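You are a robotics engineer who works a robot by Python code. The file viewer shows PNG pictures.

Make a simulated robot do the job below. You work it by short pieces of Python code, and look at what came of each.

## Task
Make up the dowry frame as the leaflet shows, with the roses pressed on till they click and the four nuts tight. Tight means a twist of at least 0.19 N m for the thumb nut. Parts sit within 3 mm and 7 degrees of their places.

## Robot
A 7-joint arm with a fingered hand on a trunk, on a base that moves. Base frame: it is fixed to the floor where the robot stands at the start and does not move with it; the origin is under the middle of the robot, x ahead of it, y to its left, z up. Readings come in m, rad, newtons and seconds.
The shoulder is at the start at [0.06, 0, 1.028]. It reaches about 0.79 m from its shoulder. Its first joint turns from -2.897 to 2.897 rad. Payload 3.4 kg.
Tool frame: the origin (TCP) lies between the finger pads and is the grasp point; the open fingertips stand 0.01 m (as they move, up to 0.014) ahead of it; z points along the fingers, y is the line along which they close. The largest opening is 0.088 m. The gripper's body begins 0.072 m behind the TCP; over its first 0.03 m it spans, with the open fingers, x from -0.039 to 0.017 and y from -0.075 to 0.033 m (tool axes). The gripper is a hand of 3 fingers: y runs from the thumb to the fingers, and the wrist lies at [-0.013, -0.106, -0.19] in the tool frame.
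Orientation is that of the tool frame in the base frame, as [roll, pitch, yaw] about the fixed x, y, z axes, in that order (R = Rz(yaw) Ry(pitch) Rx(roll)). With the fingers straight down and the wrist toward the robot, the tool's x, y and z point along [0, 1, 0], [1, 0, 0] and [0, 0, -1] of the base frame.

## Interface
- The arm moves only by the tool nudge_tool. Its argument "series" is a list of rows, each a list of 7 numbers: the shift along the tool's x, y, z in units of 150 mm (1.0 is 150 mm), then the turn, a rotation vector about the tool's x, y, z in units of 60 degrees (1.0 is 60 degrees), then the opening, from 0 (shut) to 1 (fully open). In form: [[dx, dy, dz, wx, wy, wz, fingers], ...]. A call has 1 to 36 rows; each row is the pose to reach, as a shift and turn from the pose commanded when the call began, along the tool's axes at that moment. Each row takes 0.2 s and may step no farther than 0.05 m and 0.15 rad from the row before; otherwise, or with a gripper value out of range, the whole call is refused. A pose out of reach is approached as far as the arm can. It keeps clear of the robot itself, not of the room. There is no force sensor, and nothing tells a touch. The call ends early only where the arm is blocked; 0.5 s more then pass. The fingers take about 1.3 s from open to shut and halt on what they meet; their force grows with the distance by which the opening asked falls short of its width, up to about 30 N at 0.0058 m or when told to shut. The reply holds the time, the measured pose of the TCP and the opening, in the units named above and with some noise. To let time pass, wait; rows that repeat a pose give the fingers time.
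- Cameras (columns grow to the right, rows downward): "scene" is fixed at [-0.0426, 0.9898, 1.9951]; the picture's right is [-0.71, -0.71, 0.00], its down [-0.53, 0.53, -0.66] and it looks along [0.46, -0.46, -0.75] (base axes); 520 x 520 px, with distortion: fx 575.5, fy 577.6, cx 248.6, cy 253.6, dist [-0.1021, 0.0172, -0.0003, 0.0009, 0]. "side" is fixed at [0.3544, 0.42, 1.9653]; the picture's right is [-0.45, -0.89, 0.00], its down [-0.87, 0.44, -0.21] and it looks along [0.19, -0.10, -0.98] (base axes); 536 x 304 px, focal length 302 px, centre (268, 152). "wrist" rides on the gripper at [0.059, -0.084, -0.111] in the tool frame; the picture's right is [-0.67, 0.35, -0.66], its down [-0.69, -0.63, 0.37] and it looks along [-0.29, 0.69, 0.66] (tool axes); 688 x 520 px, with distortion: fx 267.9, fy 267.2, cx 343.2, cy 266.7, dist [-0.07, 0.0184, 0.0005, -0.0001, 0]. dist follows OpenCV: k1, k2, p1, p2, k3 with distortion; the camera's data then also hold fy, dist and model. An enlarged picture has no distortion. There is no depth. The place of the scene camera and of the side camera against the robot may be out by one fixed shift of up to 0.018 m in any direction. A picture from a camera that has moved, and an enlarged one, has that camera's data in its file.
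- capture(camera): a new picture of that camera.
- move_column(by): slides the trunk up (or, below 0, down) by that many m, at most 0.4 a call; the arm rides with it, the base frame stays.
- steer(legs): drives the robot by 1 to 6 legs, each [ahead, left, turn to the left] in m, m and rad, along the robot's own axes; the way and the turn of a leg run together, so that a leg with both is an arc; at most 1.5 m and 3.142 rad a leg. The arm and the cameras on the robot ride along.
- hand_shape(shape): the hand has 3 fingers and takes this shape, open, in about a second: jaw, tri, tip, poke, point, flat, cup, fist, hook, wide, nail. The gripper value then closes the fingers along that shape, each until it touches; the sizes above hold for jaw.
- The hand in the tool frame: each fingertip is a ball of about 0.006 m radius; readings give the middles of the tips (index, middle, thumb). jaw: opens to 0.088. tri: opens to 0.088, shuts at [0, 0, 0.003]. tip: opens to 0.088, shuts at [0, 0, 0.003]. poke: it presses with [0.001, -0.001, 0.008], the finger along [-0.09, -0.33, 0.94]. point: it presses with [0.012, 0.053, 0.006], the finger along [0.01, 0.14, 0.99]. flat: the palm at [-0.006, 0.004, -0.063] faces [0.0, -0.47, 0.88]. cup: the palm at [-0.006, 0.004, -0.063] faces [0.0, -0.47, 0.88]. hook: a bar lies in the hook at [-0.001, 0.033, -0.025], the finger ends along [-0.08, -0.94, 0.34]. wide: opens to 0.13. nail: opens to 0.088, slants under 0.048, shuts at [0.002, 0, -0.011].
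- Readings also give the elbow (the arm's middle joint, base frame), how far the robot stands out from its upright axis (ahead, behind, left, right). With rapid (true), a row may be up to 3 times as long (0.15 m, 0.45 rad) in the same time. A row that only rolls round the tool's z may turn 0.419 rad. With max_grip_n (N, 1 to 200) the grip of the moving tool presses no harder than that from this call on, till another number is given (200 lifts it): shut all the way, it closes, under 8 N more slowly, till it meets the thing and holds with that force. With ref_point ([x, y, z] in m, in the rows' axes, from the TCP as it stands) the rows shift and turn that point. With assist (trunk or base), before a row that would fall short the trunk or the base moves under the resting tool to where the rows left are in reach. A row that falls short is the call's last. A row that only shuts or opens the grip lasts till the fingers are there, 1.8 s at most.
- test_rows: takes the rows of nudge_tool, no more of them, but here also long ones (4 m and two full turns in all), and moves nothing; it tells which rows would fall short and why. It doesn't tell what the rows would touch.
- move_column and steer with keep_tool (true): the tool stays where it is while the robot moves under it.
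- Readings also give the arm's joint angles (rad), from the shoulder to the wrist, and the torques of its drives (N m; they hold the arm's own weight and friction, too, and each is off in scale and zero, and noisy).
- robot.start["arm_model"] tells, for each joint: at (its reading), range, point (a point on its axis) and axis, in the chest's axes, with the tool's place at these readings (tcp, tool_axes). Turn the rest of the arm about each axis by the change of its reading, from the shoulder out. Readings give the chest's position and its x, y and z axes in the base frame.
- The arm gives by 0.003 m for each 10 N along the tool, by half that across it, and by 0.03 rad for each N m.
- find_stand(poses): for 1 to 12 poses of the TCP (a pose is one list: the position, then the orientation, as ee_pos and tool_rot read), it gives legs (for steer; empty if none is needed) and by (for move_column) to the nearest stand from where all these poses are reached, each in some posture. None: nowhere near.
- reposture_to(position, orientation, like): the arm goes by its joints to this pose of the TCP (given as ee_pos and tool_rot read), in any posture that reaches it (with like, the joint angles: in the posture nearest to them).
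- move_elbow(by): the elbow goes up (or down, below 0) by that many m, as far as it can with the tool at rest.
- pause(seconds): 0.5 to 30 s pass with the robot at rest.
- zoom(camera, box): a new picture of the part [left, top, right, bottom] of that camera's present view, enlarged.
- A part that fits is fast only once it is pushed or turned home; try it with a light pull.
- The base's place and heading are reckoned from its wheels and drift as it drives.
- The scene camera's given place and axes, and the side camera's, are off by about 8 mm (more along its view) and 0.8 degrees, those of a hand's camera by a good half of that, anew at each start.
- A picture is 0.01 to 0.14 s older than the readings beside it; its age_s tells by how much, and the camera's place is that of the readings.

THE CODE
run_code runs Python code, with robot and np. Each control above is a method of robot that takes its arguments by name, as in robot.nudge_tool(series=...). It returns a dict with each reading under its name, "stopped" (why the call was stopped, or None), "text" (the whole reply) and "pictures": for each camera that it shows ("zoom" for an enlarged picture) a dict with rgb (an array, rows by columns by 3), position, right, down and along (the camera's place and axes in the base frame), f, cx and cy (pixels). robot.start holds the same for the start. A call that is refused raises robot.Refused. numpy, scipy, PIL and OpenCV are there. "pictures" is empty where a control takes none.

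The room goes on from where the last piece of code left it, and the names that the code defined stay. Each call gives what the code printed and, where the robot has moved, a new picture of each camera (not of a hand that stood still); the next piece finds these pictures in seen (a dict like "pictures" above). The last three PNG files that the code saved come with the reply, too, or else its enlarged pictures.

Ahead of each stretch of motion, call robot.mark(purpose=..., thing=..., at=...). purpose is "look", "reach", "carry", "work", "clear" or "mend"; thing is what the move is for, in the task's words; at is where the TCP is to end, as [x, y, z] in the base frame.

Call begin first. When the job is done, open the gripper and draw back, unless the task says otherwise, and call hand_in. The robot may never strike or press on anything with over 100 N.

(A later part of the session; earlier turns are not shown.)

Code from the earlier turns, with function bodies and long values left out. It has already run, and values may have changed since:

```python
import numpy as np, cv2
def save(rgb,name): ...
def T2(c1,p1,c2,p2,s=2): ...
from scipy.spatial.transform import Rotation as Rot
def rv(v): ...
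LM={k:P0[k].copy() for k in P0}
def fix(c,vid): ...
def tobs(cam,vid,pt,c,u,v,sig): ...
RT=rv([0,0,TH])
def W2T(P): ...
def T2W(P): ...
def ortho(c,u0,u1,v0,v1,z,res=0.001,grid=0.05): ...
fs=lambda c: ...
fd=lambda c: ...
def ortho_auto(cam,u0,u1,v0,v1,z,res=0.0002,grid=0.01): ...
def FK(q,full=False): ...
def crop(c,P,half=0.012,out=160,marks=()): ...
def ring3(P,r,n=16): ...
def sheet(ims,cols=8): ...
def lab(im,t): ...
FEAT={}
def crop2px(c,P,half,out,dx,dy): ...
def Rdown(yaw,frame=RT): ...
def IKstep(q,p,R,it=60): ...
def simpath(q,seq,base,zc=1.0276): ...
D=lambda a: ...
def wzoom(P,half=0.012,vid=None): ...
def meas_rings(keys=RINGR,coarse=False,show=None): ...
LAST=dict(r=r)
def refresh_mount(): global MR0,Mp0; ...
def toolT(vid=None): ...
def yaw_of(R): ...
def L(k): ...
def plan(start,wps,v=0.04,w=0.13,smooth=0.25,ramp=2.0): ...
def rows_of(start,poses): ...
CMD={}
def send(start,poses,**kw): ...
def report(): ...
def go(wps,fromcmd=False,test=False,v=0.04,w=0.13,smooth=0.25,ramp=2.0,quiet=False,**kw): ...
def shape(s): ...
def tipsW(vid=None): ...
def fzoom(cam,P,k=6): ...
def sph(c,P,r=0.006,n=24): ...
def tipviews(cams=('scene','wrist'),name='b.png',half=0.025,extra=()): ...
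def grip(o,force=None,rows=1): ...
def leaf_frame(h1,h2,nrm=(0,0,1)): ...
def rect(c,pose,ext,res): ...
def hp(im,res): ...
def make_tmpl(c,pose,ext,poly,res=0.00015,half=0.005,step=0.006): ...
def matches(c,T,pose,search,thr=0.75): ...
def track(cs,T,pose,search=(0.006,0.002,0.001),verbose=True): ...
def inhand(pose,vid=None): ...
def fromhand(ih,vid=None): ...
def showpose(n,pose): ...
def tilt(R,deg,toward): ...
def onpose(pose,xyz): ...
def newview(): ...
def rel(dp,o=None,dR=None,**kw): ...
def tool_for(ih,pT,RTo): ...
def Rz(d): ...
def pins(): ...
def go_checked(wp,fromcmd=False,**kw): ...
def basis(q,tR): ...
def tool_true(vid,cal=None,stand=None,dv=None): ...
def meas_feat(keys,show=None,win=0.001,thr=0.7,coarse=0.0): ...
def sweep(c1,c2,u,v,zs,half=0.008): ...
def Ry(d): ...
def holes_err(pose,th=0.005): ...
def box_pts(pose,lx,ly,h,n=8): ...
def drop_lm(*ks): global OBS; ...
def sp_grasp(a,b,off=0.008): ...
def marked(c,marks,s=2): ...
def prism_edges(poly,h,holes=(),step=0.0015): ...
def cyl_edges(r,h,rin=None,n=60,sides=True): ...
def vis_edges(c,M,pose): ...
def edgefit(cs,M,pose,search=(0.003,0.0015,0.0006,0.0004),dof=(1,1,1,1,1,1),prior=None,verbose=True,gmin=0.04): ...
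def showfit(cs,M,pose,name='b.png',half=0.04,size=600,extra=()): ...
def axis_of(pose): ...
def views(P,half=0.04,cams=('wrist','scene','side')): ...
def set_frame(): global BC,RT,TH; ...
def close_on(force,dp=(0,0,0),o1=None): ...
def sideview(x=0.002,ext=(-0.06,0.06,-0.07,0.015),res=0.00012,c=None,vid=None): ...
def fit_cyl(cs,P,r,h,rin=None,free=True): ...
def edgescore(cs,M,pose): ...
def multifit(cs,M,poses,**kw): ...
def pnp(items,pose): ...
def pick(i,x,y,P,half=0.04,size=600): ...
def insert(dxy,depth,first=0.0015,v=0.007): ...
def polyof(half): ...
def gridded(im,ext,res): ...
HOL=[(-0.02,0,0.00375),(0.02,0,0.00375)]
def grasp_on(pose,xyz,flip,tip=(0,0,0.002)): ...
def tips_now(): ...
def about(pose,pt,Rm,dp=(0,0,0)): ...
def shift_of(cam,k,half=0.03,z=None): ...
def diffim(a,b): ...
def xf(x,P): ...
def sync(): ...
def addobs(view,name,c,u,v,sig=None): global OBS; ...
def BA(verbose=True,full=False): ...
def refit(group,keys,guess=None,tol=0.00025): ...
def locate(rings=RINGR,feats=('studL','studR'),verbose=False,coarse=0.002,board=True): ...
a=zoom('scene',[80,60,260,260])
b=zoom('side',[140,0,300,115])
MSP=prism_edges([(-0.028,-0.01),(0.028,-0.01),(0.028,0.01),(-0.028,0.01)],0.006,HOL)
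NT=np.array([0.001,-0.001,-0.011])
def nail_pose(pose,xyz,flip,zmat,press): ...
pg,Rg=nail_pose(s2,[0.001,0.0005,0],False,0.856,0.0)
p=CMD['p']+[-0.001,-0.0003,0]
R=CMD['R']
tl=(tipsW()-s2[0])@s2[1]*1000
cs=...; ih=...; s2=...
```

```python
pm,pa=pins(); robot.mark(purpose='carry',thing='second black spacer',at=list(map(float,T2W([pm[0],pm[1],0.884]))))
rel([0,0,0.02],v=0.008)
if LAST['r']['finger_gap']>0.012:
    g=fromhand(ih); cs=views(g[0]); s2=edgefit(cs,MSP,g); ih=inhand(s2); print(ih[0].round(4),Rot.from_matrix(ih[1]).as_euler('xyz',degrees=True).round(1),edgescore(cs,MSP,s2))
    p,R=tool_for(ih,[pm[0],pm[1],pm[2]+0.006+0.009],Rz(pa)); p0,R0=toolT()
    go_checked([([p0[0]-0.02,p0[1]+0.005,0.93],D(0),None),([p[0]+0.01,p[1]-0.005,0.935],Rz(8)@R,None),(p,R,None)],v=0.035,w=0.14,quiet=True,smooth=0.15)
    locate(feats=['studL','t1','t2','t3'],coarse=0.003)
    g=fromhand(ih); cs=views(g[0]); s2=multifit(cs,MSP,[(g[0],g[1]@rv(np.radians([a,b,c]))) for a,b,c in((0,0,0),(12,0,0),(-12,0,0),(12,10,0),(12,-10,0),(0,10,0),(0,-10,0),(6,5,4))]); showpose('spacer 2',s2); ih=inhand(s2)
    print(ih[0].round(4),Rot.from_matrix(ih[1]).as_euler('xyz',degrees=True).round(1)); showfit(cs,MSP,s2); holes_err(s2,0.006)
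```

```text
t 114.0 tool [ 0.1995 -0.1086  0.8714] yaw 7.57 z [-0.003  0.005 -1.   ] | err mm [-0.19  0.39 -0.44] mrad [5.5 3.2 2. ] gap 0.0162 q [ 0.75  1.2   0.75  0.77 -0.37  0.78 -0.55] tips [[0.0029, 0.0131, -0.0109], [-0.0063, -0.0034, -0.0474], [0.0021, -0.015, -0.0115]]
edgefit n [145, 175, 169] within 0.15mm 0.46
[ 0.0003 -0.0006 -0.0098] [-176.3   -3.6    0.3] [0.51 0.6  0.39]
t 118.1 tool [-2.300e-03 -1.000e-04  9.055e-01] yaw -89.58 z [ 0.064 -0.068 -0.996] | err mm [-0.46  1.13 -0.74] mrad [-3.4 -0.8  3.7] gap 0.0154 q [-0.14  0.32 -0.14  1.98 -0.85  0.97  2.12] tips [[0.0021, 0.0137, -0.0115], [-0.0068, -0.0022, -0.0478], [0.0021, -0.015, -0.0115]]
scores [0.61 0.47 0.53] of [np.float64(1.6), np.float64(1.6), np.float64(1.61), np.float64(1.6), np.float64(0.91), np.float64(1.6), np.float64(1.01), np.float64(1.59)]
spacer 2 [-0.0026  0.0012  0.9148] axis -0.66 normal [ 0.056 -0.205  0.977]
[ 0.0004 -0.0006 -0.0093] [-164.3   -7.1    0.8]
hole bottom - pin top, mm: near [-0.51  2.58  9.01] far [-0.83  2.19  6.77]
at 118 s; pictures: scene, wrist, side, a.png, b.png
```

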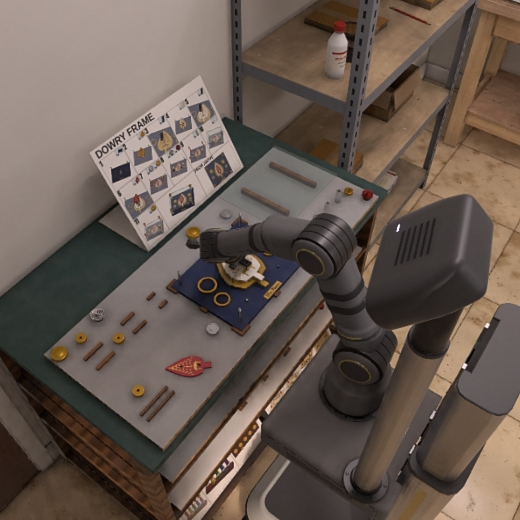

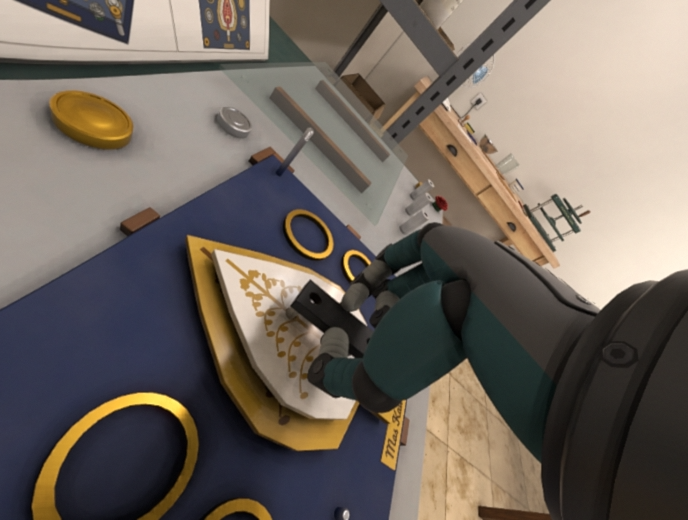

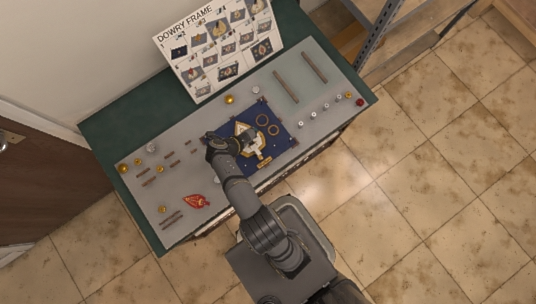

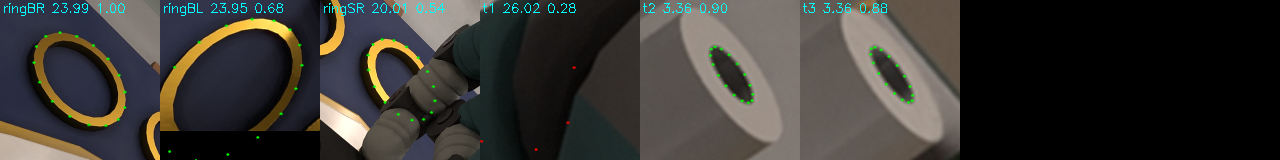

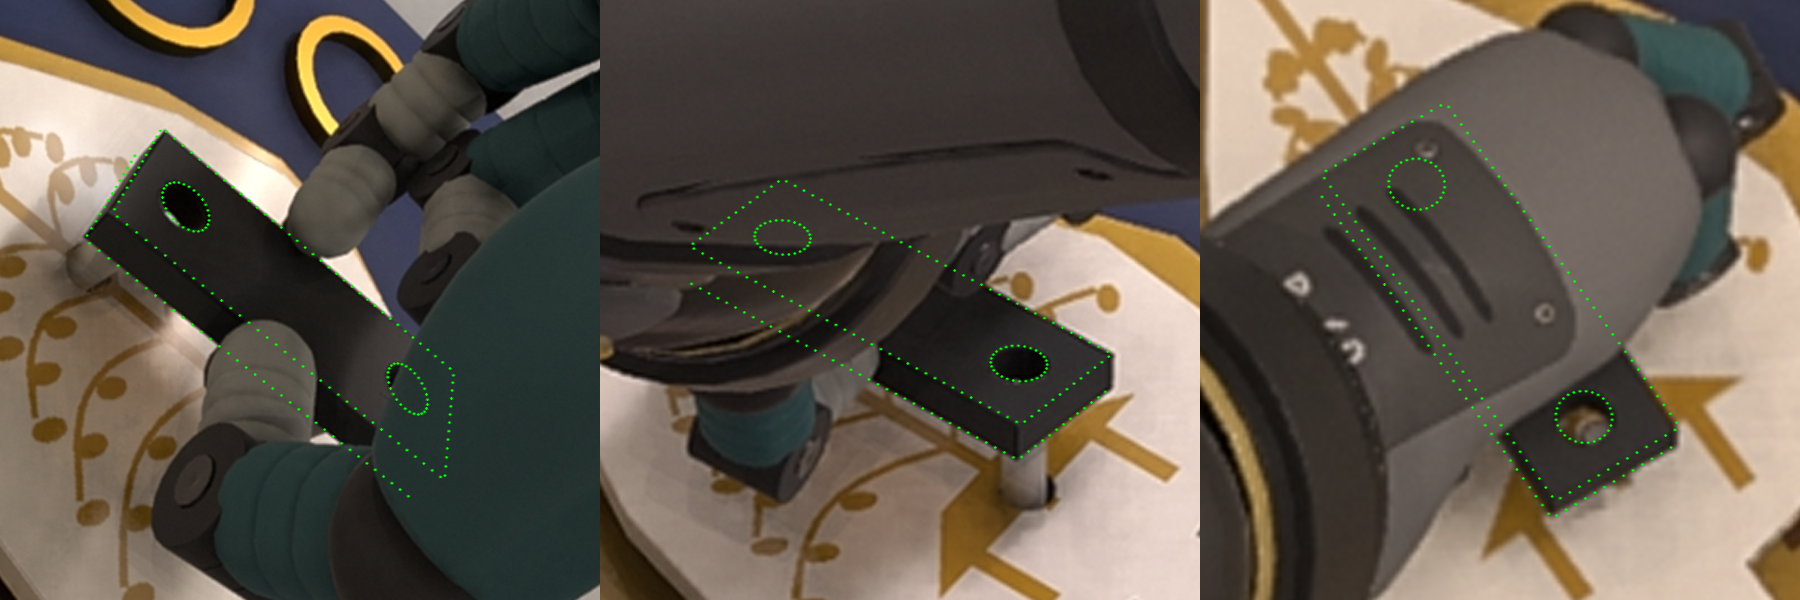

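```python
pm,pa=pins(); p,R=tool_for(ih,[pm[0],pm[1],pm[2]+0.006+0.0025],Rz(pa))
go_checked([(p,R,None)],v=0.03,w=0.12,ramp=1.5,quiet=True)
locate(feats=['studL','t1','t2','t3'],coarse=0.003)
g=fromhand(ih); cs=views(g[0]); s2=multifit(cs,MSP,[(g[0],g[1]@rv(np.radians([a,b,c]))) for a,b,c in((0,0,0),(5,0,0),(0,5,0),(0,-5,0))]); showpose('spacer 2',s2); ih=inhand(s2)
e=np.array(holes_err(s2,0.006))/1000; showfit(cs,MSP,s2)
if np.abs(e[:,:2]).max()<0.002 and np.abs(e[0,:2]-e[1,:2]).max()<0.001 and e[:,2].min()>0.0008:
    insert(-e[:,:2].mean(0),e[:,2].mean()+0.0105)
    locate(feats=['studL','t1','t2','t3'])
    g=fromhand(ih); cs=views(g[0]); s2=multifit(cs,MSP,[(g[0],g[1]@rv(np.radians([a,b,c]))) for a,b,c in((0,0,0),(5,0,0),(0,5,0),(0,-5,0))]); showpose('spacer 2',s2); holes_err(s2,0.006); showfit(cs,MSP,s2,'c.png')
```

```text
t 119.3 tool [-0.     -0.0036  0.9012] yaw -89.67 z [ 0.126 -0.263 -0.957] | err mm [ 1.42 -0.55  0.41] mrad [ 6.8 -3.5 -6.7] gap 0.0104 q [-0.19  0.38 -0.11  2.03 -1.09  1.05  2.41] tips [[0.0033, 0.0081, -0.0116], [-0.0068, -0.0022, -0.0478], [0.0022, -0.011, -0.0124]]
scores [0.23 0.07 0.35] of [np.float64(0.65), np.float64(0.65), np.float64(0.57), np.float64(0.55)]
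spacer 2 [-0.0011 -0.0025  0.9079] axis -0.09 normal [-0.014  0.016  1.   ]
hole bottom - pin top, mm: near [ 1.39 -2.6   0.53] far [ 1.14 -2.59  1.25]
at 120 s; pictures: scene, wrist, side, a.png, b.png
```

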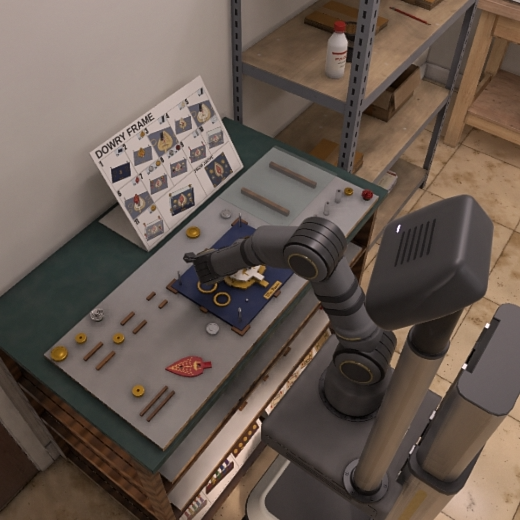

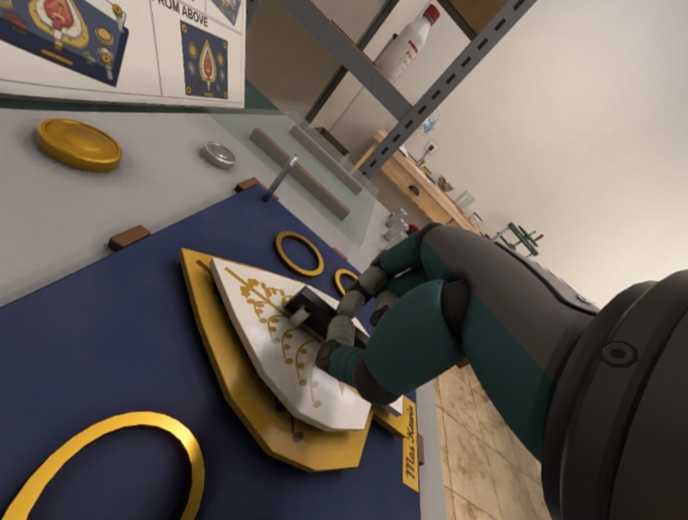

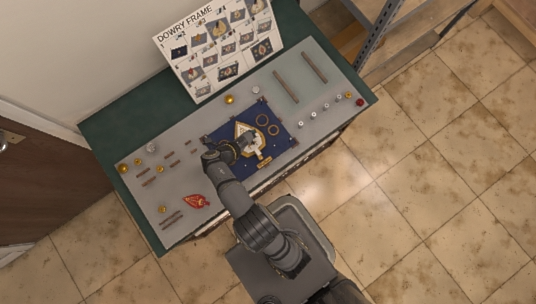

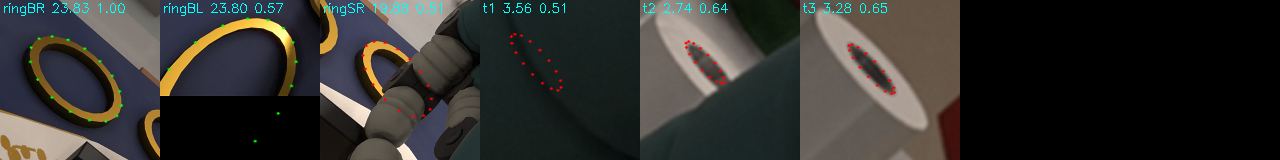

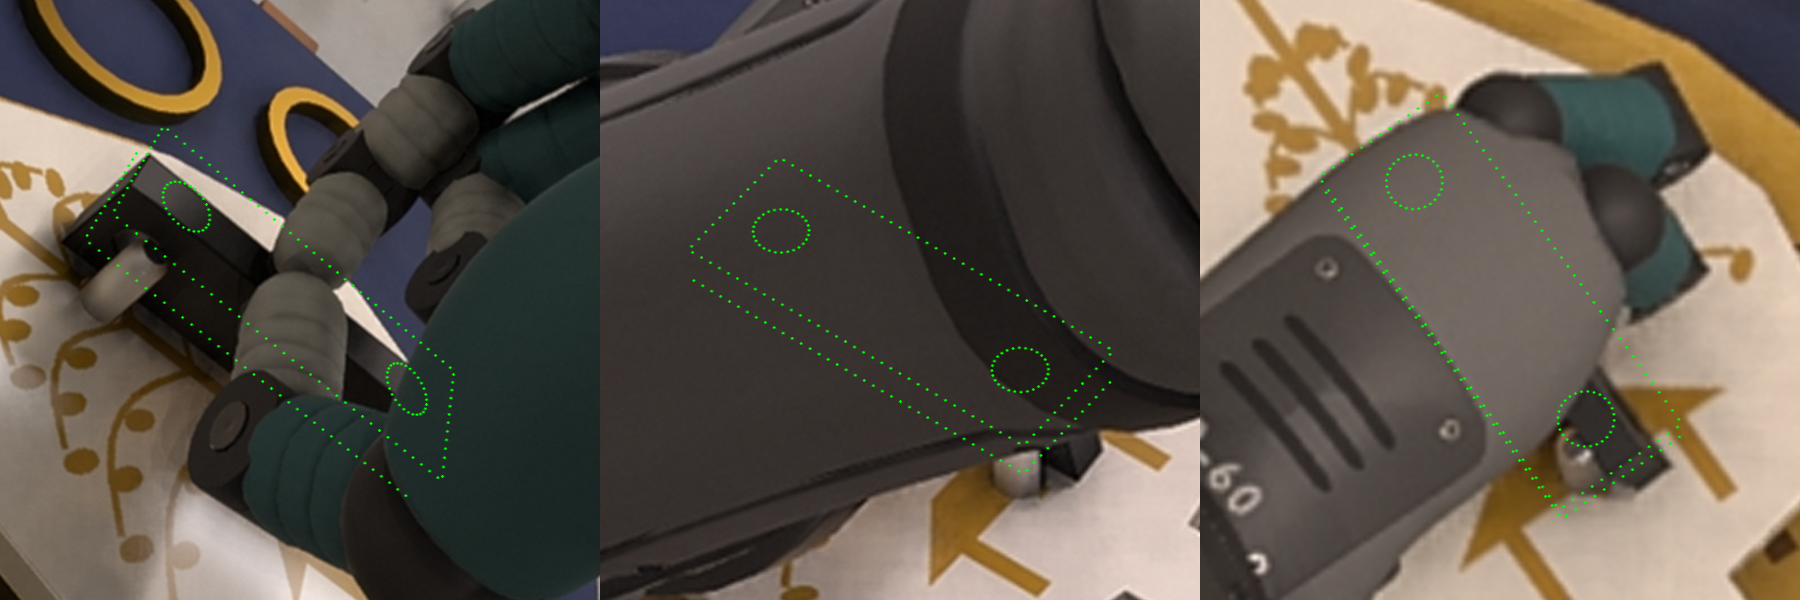

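```python
newview(); g=(T2W([-0.001,-0.0095,0.898]),RT@rv([np.radians(90),0,0])); cs=views(g[0])
s2=multifit(cs,MSP,[(g[0]+RT@[du,dv,0],RT@rv([np.radians(a),0,0])) for du in(0,0.002) for dv in(0,-0.002) for a in(90,75,105)]); showpose('spacer 2',s2); print((RT.T@s2[1]).round(2)); showfit(cs,MSP,s2,size=700)
tn=tips_now(); p,R=toolT(); print(tn.round(4),(p+tn@R.T).round(4))
```

```text
scores [0.55 0.11 0.23] of [np.float64(0.57), np.float64(0.89), np.float64(0.61), np.float64(0.6), np.float64(0.78), np.float64(0.52), np.float64(0.5), np.float64(0.88), np.float64(0.61), np.float64(0.61), np.float64(0.78), np.float64(0.53)]
spacer 2 [-3.000e-04 -8.900e-03  8.983e-01] axis -0.71 normal [-0.012 -0.975  0.221]
[[ 1.    0.   -0.01]
 [-0.01  0.22 -0.98]
 [-0.    0.98  0.22]]
[[ 0.0015  0.0059 -0.0105]
 [-0.0086 -0.0019 -0.0463]
 [ 0.0006 -0.0068 -0.011 ]] [[ 1.300e-03 -6.600e-03  9.132e-01]
 [-1.330e-02  1.000e-02  9.442e-01]
 [ 2.000e-04  5.800e-03  9.102e-01]]
at 120 s; pictures: scene, wrist, side
```

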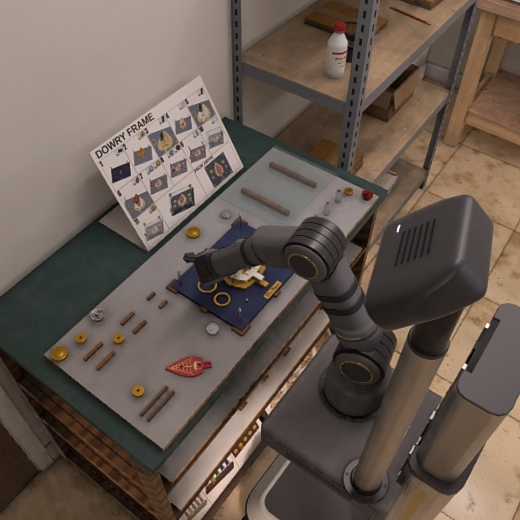

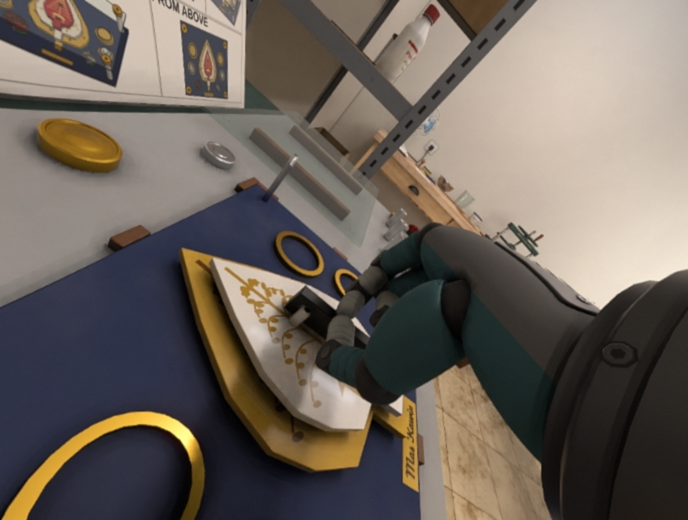

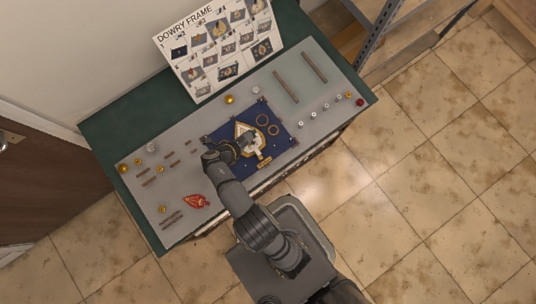

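```python
robot.mark(purpose='mend',thing='second black spacer',at=list(map(float,T2W([0.02,0.215,0.861]))))
R=D(-90.5); tipc=np.array([-0.0005,-0.0075,0.920]); 
go([(CMD['p']+[0,0,0.005],CMD['R'],0.05),(tipc-R@NT,R,0.22)],fromcmd=True,v=0.01,w=0.1,smooth=0.03,quiet=True,max_grip_n=3)
locate(feats=['studL','t1','t2','t3'],coarse=0.003)
g=(T2W([-0.0003,-0.011,0.898]),RT@rv([np.radians(90),0,0])); cs=views(g[0])
s2=multifit(cs,MSP,[(g[0]+RT@[0,dv,0],RT@rv([np.radians(a),0,0])) for dv in(0,-0.002,0.002) for a in(90,78)]); showpose('spacer 2',s2); showfit(cs,MSP,s2); print(W2T(tipsW()).round(4))
```

```text
t 122.4 tool [-2.000e-04 -9.300e-03  9.078e-01] yaw -90.59 z [ 0.008 -0.    -1.   ] | err mm [ 1.33 -0.83 -1.23] mrad [-0.3 -7.8 -1.6] gap 0.0197 q [-0.02  0.34 -0.08  1.9  -0.75  1.01  1.97] tips [[0.0017, 0.0155, -0.0096], [-0.0078, -0.0027, -0.0396], [0.0015, -0.0159, -0.012]]
scores [0.65 0.6  0.43] of [np.float64(1.54), np.float64(1.68), np.float64(1.47), np.float64(1.59), np.float64(1.62), np.float64(1.68)]
spacer 2 [-0.0012 -0.0101  0.8978] axis -0.08 normal [-0.001 -1.     0.021]
[[ 0.0013 -0.0248  0.9174]
 [-0.0083 -0.0065  0.9473]
 [ 0.0014  0.0066  0.9198]]
at 122 s; pictures: scene, wrist, side, a.png, b.png
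```

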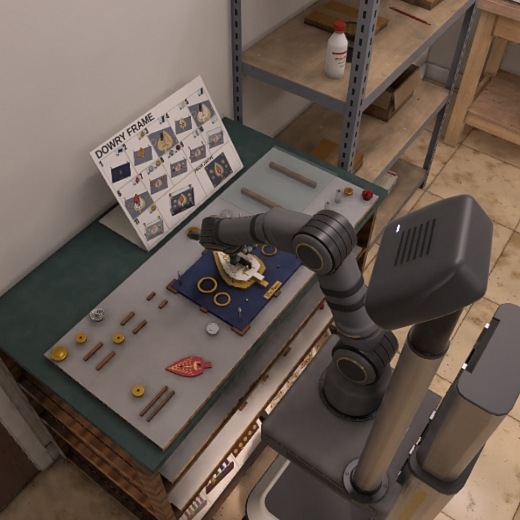

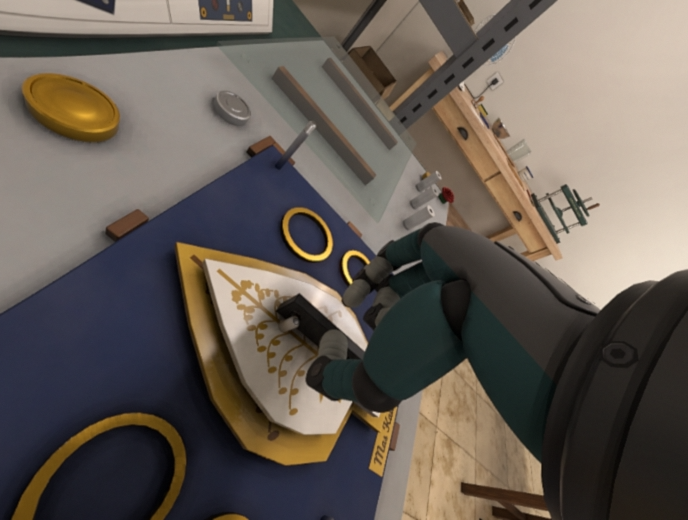

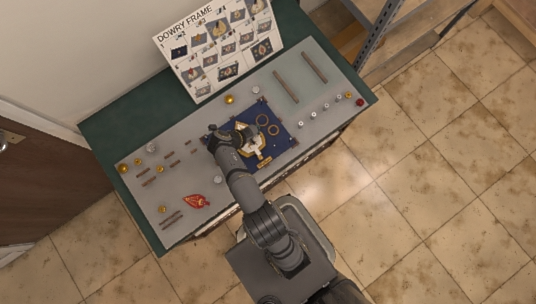

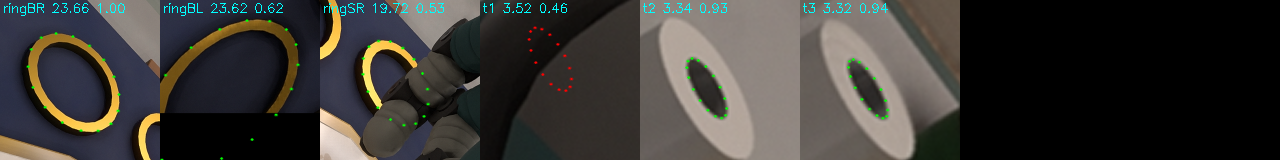

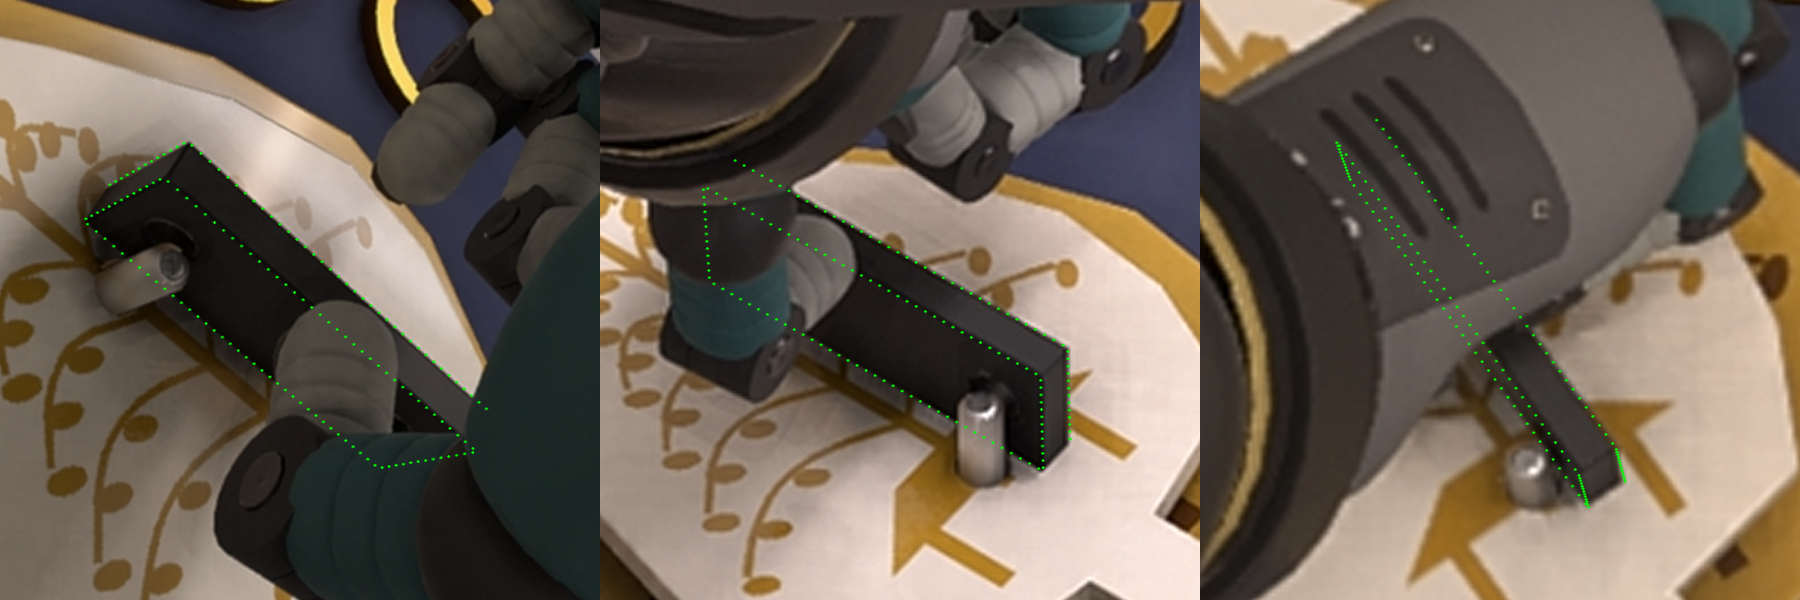

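```python
tm=W2T(tipsW()[[0,2]].mean(0)); d=np.array([-0.0015,-0.0071,0.902])-tm; p0,R0=toolT()
go([(p0+d*[1,1,0.2],R0,0.2),(p0+d-[0,0,0.001],R0,0.18)],v=0.008,smooth=0.03,quiet=True); close_on(3); report()
cs=views(s2[0]); s2=edgefit(cs,MSP,s2); showpose('spacer 2',s2); ih=inhand(s2); print('tips',((tipsW()-s2[0])@s2[1]*1000).round(1))
rel([0,-0.001,0.027],v=0.01)
g=fromhand(ih); cs=views(g[0]); s2=edgefit(cs,MSP,g); showpose('spacer 2',s2); ih=inhand(s2); print(edgescore(cs,MSP,s2),'tips',((tipsW()-s2[0])@s2[1]*1000).round(1)); showfit(cs,MSP,s2)
```

```text
t 125.1 tool [-0.0039 -0.0066  0.8909] yaw -90.61 z [ 0.006  0.001 -1.   ] | err mm [-0.89  0.66  0.72] mrad [ 0.9  2.2 -0.3] gap 0.0022 q [-0.03  0.36 -0.09  1.93 -0.77  0.97  2.02] tips [[0.0024, 0.0057, -0.0095], [-0.0068, -0.0035, -0.0426], [0.0017, -0.0107, -0.0116]]
edgefit n [109, 114, 114] within 0.15mm 0.4
spacer 2 [-0.0014 -0.0089  0.8984] axis -0.05 normal [-0.001 -1.     0.005]
tips [[ -0.3   2.    3.5]
 [-10.6  34.8  -5.6]
 [ -0.9   4.2 -12.9]]
t 126.5 tool [-0.0026 -0.0076  0.9182] yaw -90.74 z [ 0.006  0.    -1.   ] | err mm [0.45 0.69 1.05] mrad [ 0.7  2.2 -2.5] gap 0.0016 q [-0.02  0.31 -0.08  1.91 -0.74  1.03  1.96] tips [[0.0037, 0.005, -0.0107], [-0.0068, -0.0029, -0.0439], [0.0017, -0.0107, -0.0116]]
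edgefit n [114, 123, 114] within 0.15mm 0.49
spacer 2 [-3.000e-04 -9.900e-03  9.245e-01] axis 1.92 normal [ 0.032 -0.998 -0.055]
[0.61 0.48 0.48] tips [[  1.    4.6   2.5]
 [-10.3  37.   -7.6]
 [ -0.3   4.6 -13.3]]
at 127 s; pictures: scene, wrist, side, b.png
```

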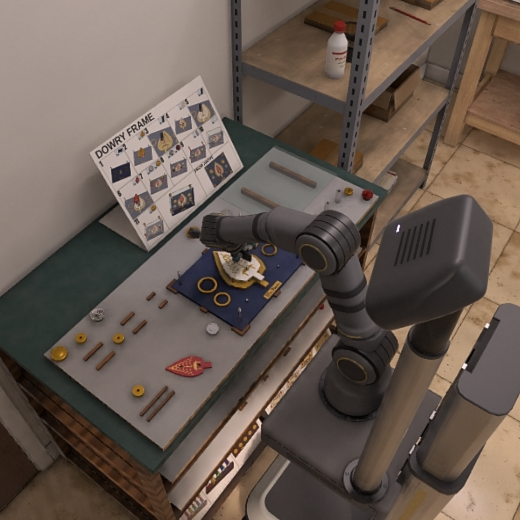

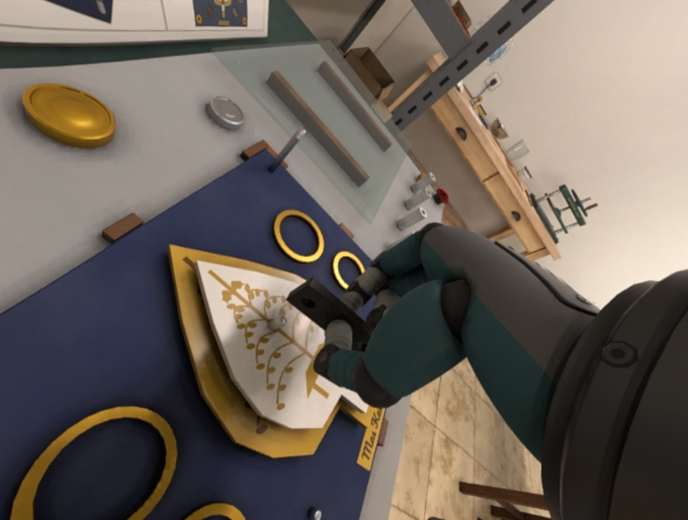

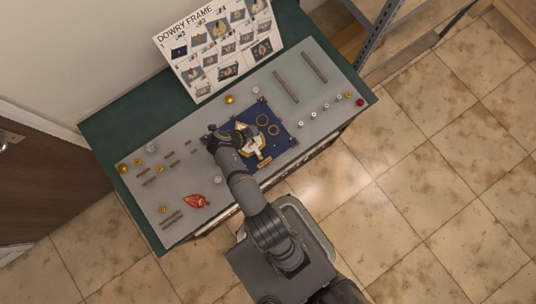

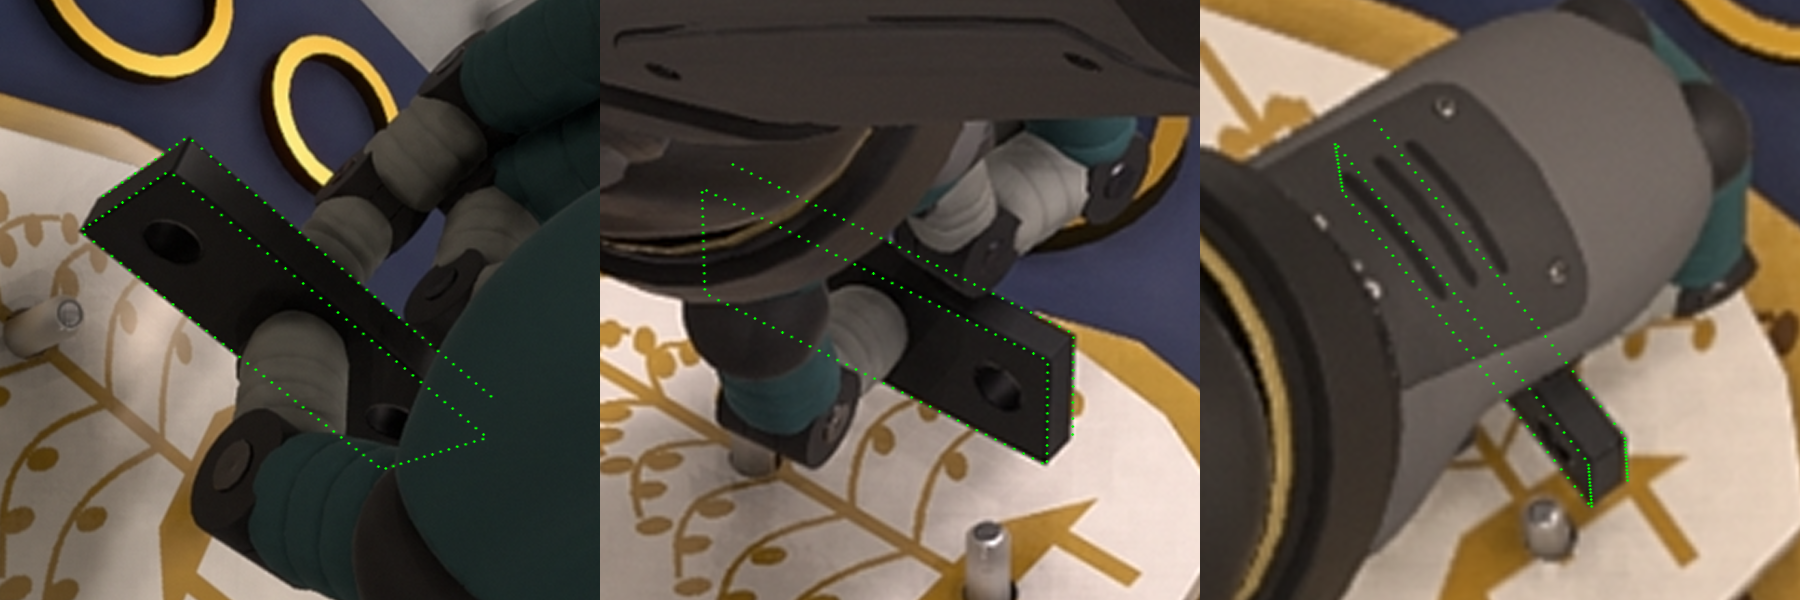

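```python
import time
report()
```

```text
t 126.5 tool [-0.0026 -0.0076  0.9182] yaw -90.74 z [ 0.006  0.    -1.   ] | err mm [0.45 0.69 1.05] mrad [ 0.7  2.2 -2.5] gap 0.0016 q [-0.02  0.31 -0.08  1.91 -0.74  1.03  1.96] tips [[0.0037, 0.005, -0.0107], [-0.0068, -0.0029, -0.0439], [0.0017, -0.0107, -0.0116]]
at 127 s; pictures: none, as the robot has not moved
```

```python
w=robot.capture(camera='wrist')['pictures']['wrist']; s=robot.capture(camera='scene')['pictures']['scene']; d=robot.capture(camera='side')['pictures']['side']
from PIL import Image
Image.fromarray(w['rgb']).save('w.png')
z=robot.zoom(camera='side',box=[130,40,430,240])['pictures']['zoom']; Image.fromarray(z['rgb']).save('d.png')
Image.fromarray(s['rgb']).resize((1040,1040),Image.LANCZOS).save('s.png')
```

```text
at 127 s; pictures: w.png, d.png, s.png
```

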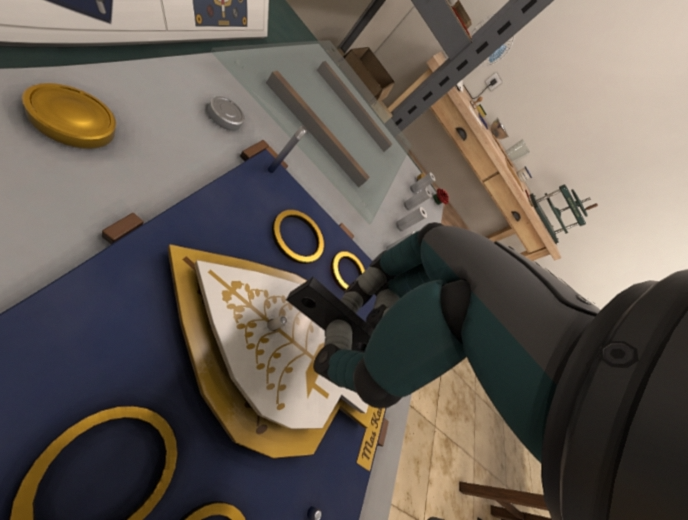

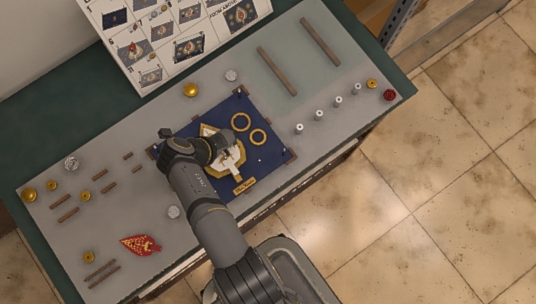

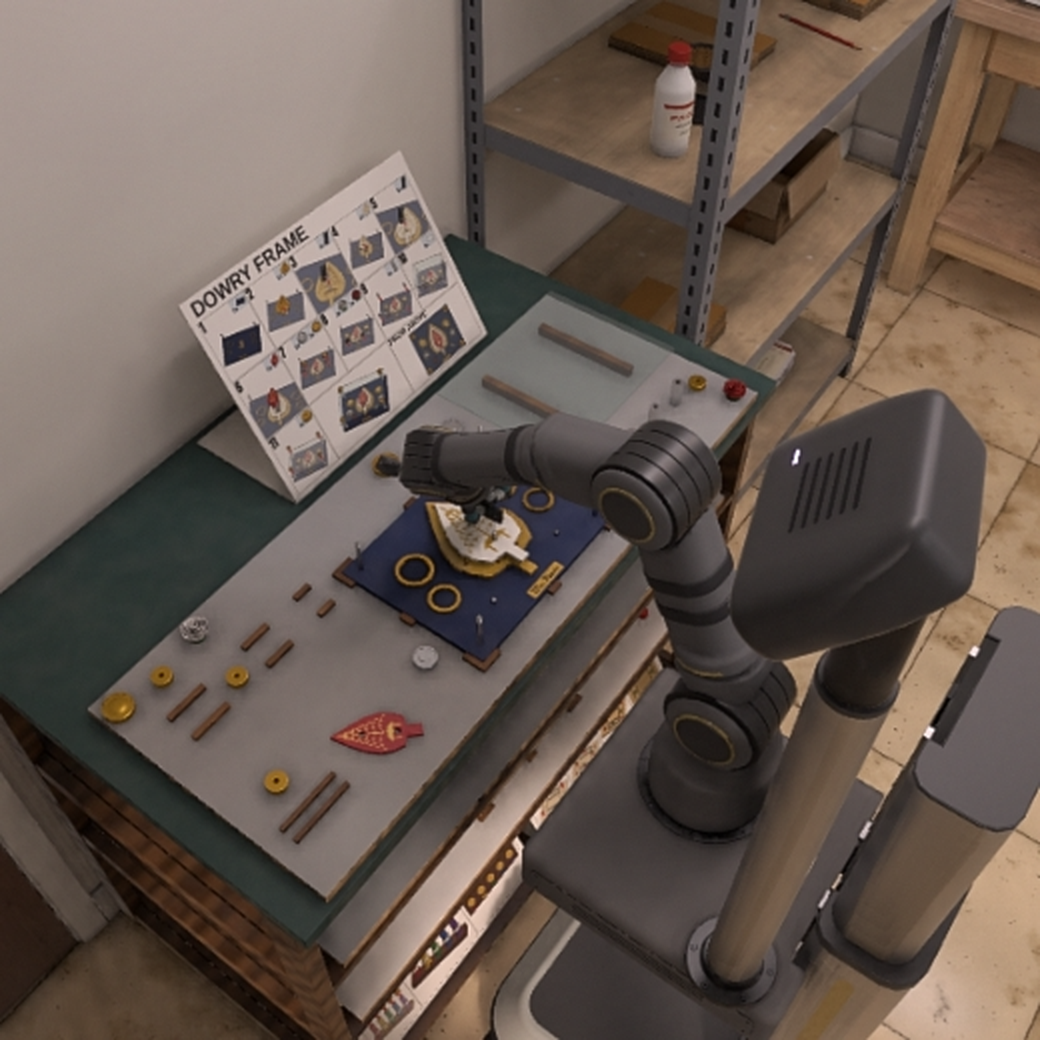

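```python
print({k:W2T(v).round(4).tolist() for k,v in LM.items()})
print(FEAT)
print(MSP[0].min(0),MSP[0].max(0))
showpose('s2',s2); print(ih)
```

```text
{'postFR_top': [0.0919, -0.122, 0.919], 'postFR_bot': [0.1005, -0.1357, 0.8671], 'postNR_top': [-0.0919, -0.1218, 0.9189], 'postNR_bot': [-0.084, -0.1375, 0.8619], 'postFL_top': [0.0919, 0.1219, 0.9189], 'postFL_bot': [0.1001, 0.1113, 0.8673], 'postNL_top': [-0.0919, 0.1219, 0.919], 'postNL_bot': [-0.0836, 0.1106, 0.8628], 'pinF_top': [0.0179, -0.0, 0.9009], 'pinN_top': [-0.0224, 0.0001, 0.9011], 'studR': [-0.0703, -0.0661, 0.8729], 'studL': [-0.0701, 0.0659, 0.8728], 'ringBR': [0.0359, -0.086, 0.871], 'ringSR': [-0.0201, -0.0979, 0.871], 'ringBL': [0.0359, 0.0859, 0.8711], 'ringSL': [-0.0201, 0.0979, 0.8709], 'gold1': [0.1844, -0.0335, 0.8635], 'silv1': [0.1539, -0.1389, 0.8659], 'silv2': [-0.0515, 0.1742, 0.8659], 'sp1a': [0.1929, 0.0673, 0.8624], 'sp1b': [0.1569, 0.0502, 0.8624], 'sp2a': [0.1975, -0.0886, 0.8624], 'sp2b': [0.2026, -0.1281, 0.8625], 'gl_h1': [0.1141, 0.2098, 0.8691], 'gl_h2': [0.0741, 0.2111, 0.8691], 'gl_tip': [0.0033, 0.2129, 0.8679], 'gl_stem': [0.1782, 0.2072, 0.8666], 'wl_h1': [0.0493, 0.4058, 0.8642], 'wl_h2': [0.0882, 0.404, 0.8695], 'wl_tip': [0.1422, 0.4012, 0.8753], 'wl_stem': [0.002, 0.4084, 0.8604], 'rl_h1': [-0.0869, 0.2662, 0.8612], 'rl_h2': [-0.0578, 0.2936, 0.8612], 'rl_tip': [-0.0319, 0.3176, 0.8596], 'rl_stem': [-0.1067, 0.2465, 0.8586], 'gold2': [0.19, 0.4378, 0.8648], 'nut1': [0.1752, 0.3787, 0.8692], 'nut2': [0.1046, 0.3261, 0.8692], 'nut3': [-0.0244, 0.3954, 0.8692], 'roseS': [0.1894, 0.3103, 0.88], 'nut4': [-0.0734, -0.4157, 0.8692], 'roseR': [-0.1253, -0.4299, 0.8806], 't1': [-0.0645, -0.1904, 0.896], 't2': [-0.0645, -0.2503, 0.896], 't3': [-0.0645, -0.3102, 0.896], 't4': [-0.0645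, -0.3701, 0.896], 'gh_NL': [0.0037, -0.1882, 0.8751], 'gh_NR': [0.0035, -0.4319, 0.8751], 'gh_FR': [0.1876, -0.4328, 0.8751], 'gh_FL': [0.1882, -0.1891, 0.8751], 'mat_NR': [-0.1395, -0.4847, 0.8436], 'mat_FL': [0.2251, 0.4507, 0.8582]}
{'nut1': (0.0034, -1), 'nut2': (0.0034, -1), 'nut3': (0.0034, -1), 'nut4': (0.0034, -1), 'pinF_top': (0.002, 1), 'pinN_top': (0.002, 1), 'postFL_top': (0.002, 1), 'postFR_top': (0.002, 1), 'postNL_top': (0.002, 1), 'postNR_top': (0.002, 1), 'rl_h1': (0.00375, -1), 'rl_h2': (0.00375, -1), 'studL': (0.002, 1), 'studR': (0.002, 1), 't1': (0.0034, -1), 't2': (0.0034, -1), 't3': (0.0034, -1), 't4': (0.0034, -1)}
[-0.028 -0.01  -0.006] [0.028 0.01  0.   ]
s2 [-3.000e-04 -9.900e-03  9.245e-01] axis 1.92 normal [ 0.032 -0.998 -0.055]
(array([ 0.00237381,  0.00227364, -0.0062393 ]), array([[ 0.99828644,  0.03816797,  0.04435518],
       [-0.04633988,  0.05278913,  0.99752991],
       [ 0.03573222, -0.997876  ,  0.05446737]]))
at 127 s; pictures: none, as the robot has not moved
```

```python
tw=tipsW(); z=wzoom((tw[0]+tw[2])/2,0.03); save(crop(z,(tw[0]+tw[2])/2,0.028,900),'b.png')
```

```text
at 127 s; pictures: b.png
```

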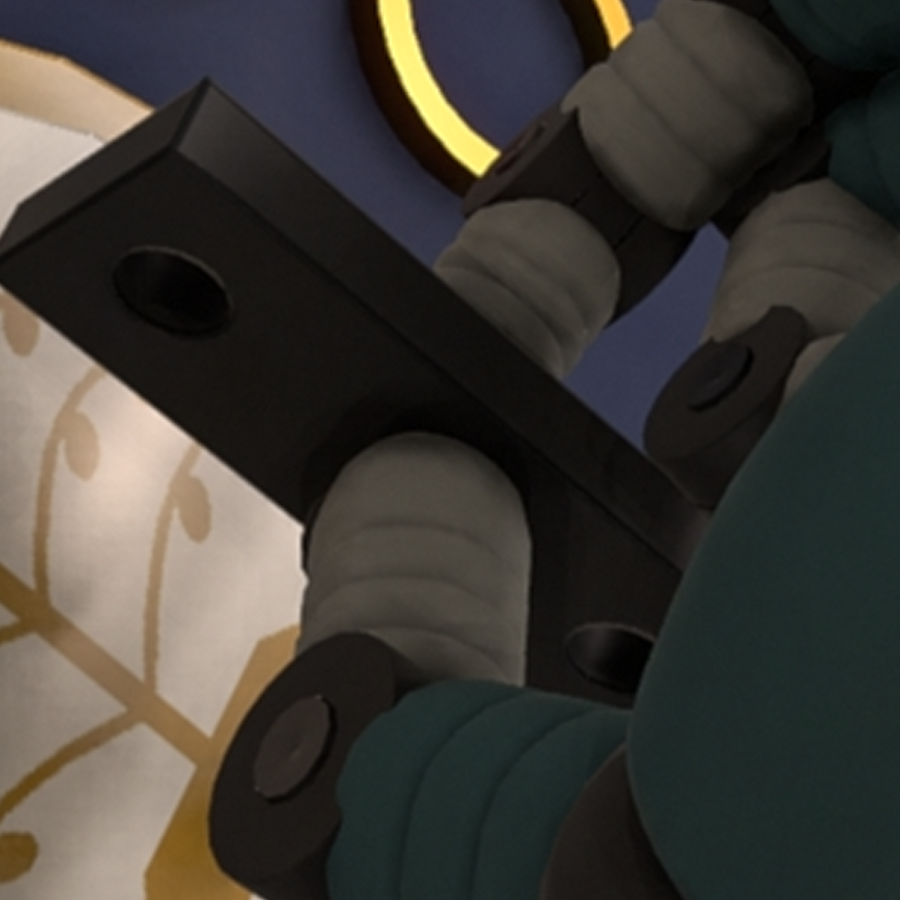

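```python
zs=fzoom('side',T2W([0.07,0.3,0.86]),3); zc=fzoom('scene',T2W([0.07,0.3,0.86]),3)
a=ortho(zs,-0.1,0.23,0.12,0.47,0.864,0.0005,0.02); b=ortho(zc,-0.1,0.23,0.12,0.47,0.864,0.0005,0.02)
save(np.hstack([a,b]),'a.png')
```

```text
at 127 s; pictures: a.png
```

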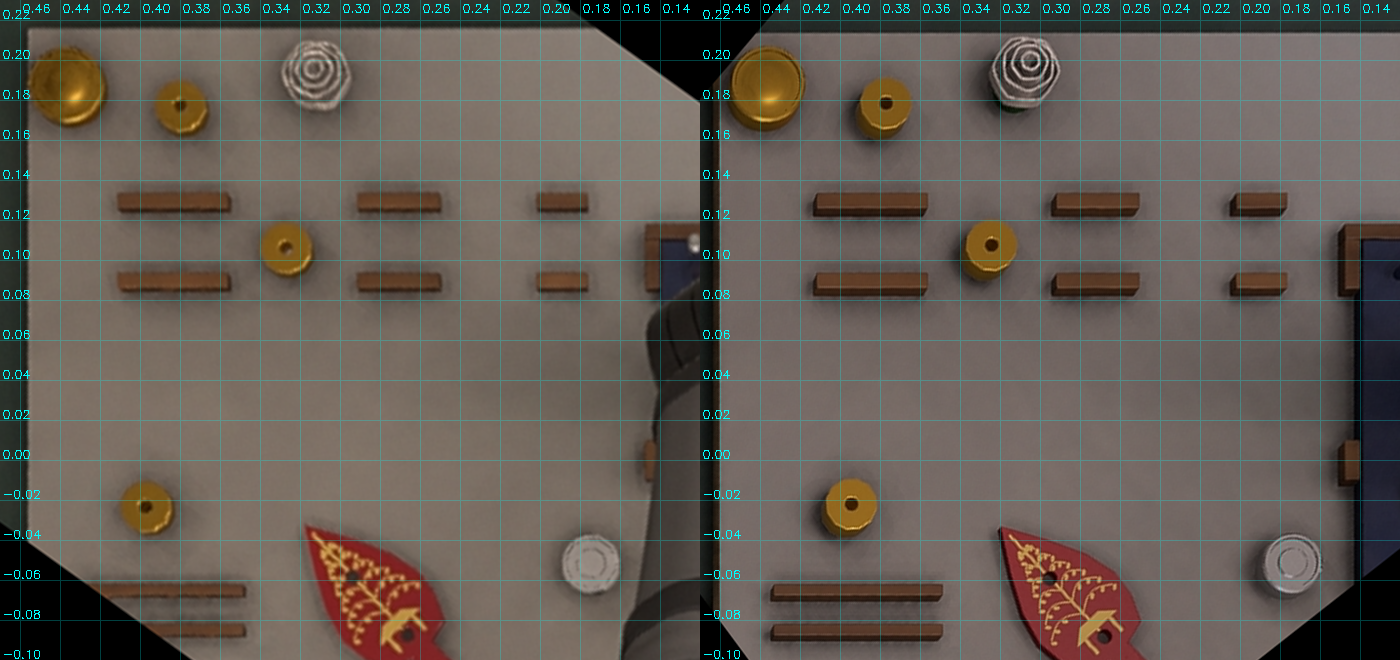

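```python
p0,R0=toolT(); ih_up=ih
# lowest point of the spacer relative to the tool
cor=np.array([[x,y,z] for x in(-.028,.028) for y in(-.01,.01) for z in(-.006,0)]); cw=W2T(s2[0]+cor@s2[1].T); print(cw.round(4), (cw.mean(0)-p0).round(4))
off=cw.mean(0)-p0
tgt=np.array([0.111,0.2565,0.864+0.010+0.005])-off
robot.mark(purpose='mend',thing='second spacer',at=list(T2W(tgt)))
Rv=D(-91.9)
go_checked([(p0+[0.005,0.04,0.014],R0,None),(np.r_[tgt[0]-0.03,tgt[1]-0.07,p0[2]+0.014],Rv,None),(tgt+[0,0,0.012],Rv,None),(tgt,Rv,None)],v=0.04)
print(FEAT.keys())
s2=fromhand(ih); cs=views(s2[0],0.04); s2=edgefit(cs,MSP,s2); showpose('s2',s2); print(edgescore(cs,MSP,s2)); showfit(cs,MSP,s2,half=0.05,size=500)
print(inhand(s2)[0]-ih[0])
```

```text
[[-0.0287 -0.0043  0.9157]
 [-0.0285 -0.0103  0.9154]
 [-0.0281 -0.0054  0.9356]
 [-0.0279 -0.0114  0.9353]
 [ 0.0272 -0.0024  0.914 ]
 [ 0.0274 -0.0084  0.9137]
 [ 0.0278 -0.0035  0.934 ]
 [ 0.028  -0.0095  0.9336]] [0.0022 0.0007 0.0064]
t 129.1 tool [0.1082 0.2548 0.8723] yaw -91.7 z [-0.002 -0.001 -1.   ] | err mm [-0.62 -0.98 -0.29] mrad [-0.7  1.8  3.6] gap 0.0016 q [-0.44  1.07  0.05  0.8  -0.6   1.61  2.15] tips [[0.0037, 0.005, -0.0107], [-0.0068, -0.0029, -0.0439], [0.0017, -0.0107, -0.0116]]
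dict_keys(['nut1', 'nut2', 'nut3', 'nut4', 'pinF_top', 'pinN_top', 'postFL_top', 'postFR_top', 'postNL_top', 'postNR_top', 'rl_h1', 'rl_h2', 'studL', 'studR', 't1', 't2', 't3', 't4'])
edgefit n [113, 105, 66] within 0.15mm 0.45
s2 [0.112  0.2537 0.8806] axis 3.18 normal [ 0.055 -0.996 -0.075]
[0.64 0.49 0.51]
[ 0.00143304 -0.00121636 -0.00206084]
at 129 s; pictures: scene, wrist, side, b.png
```

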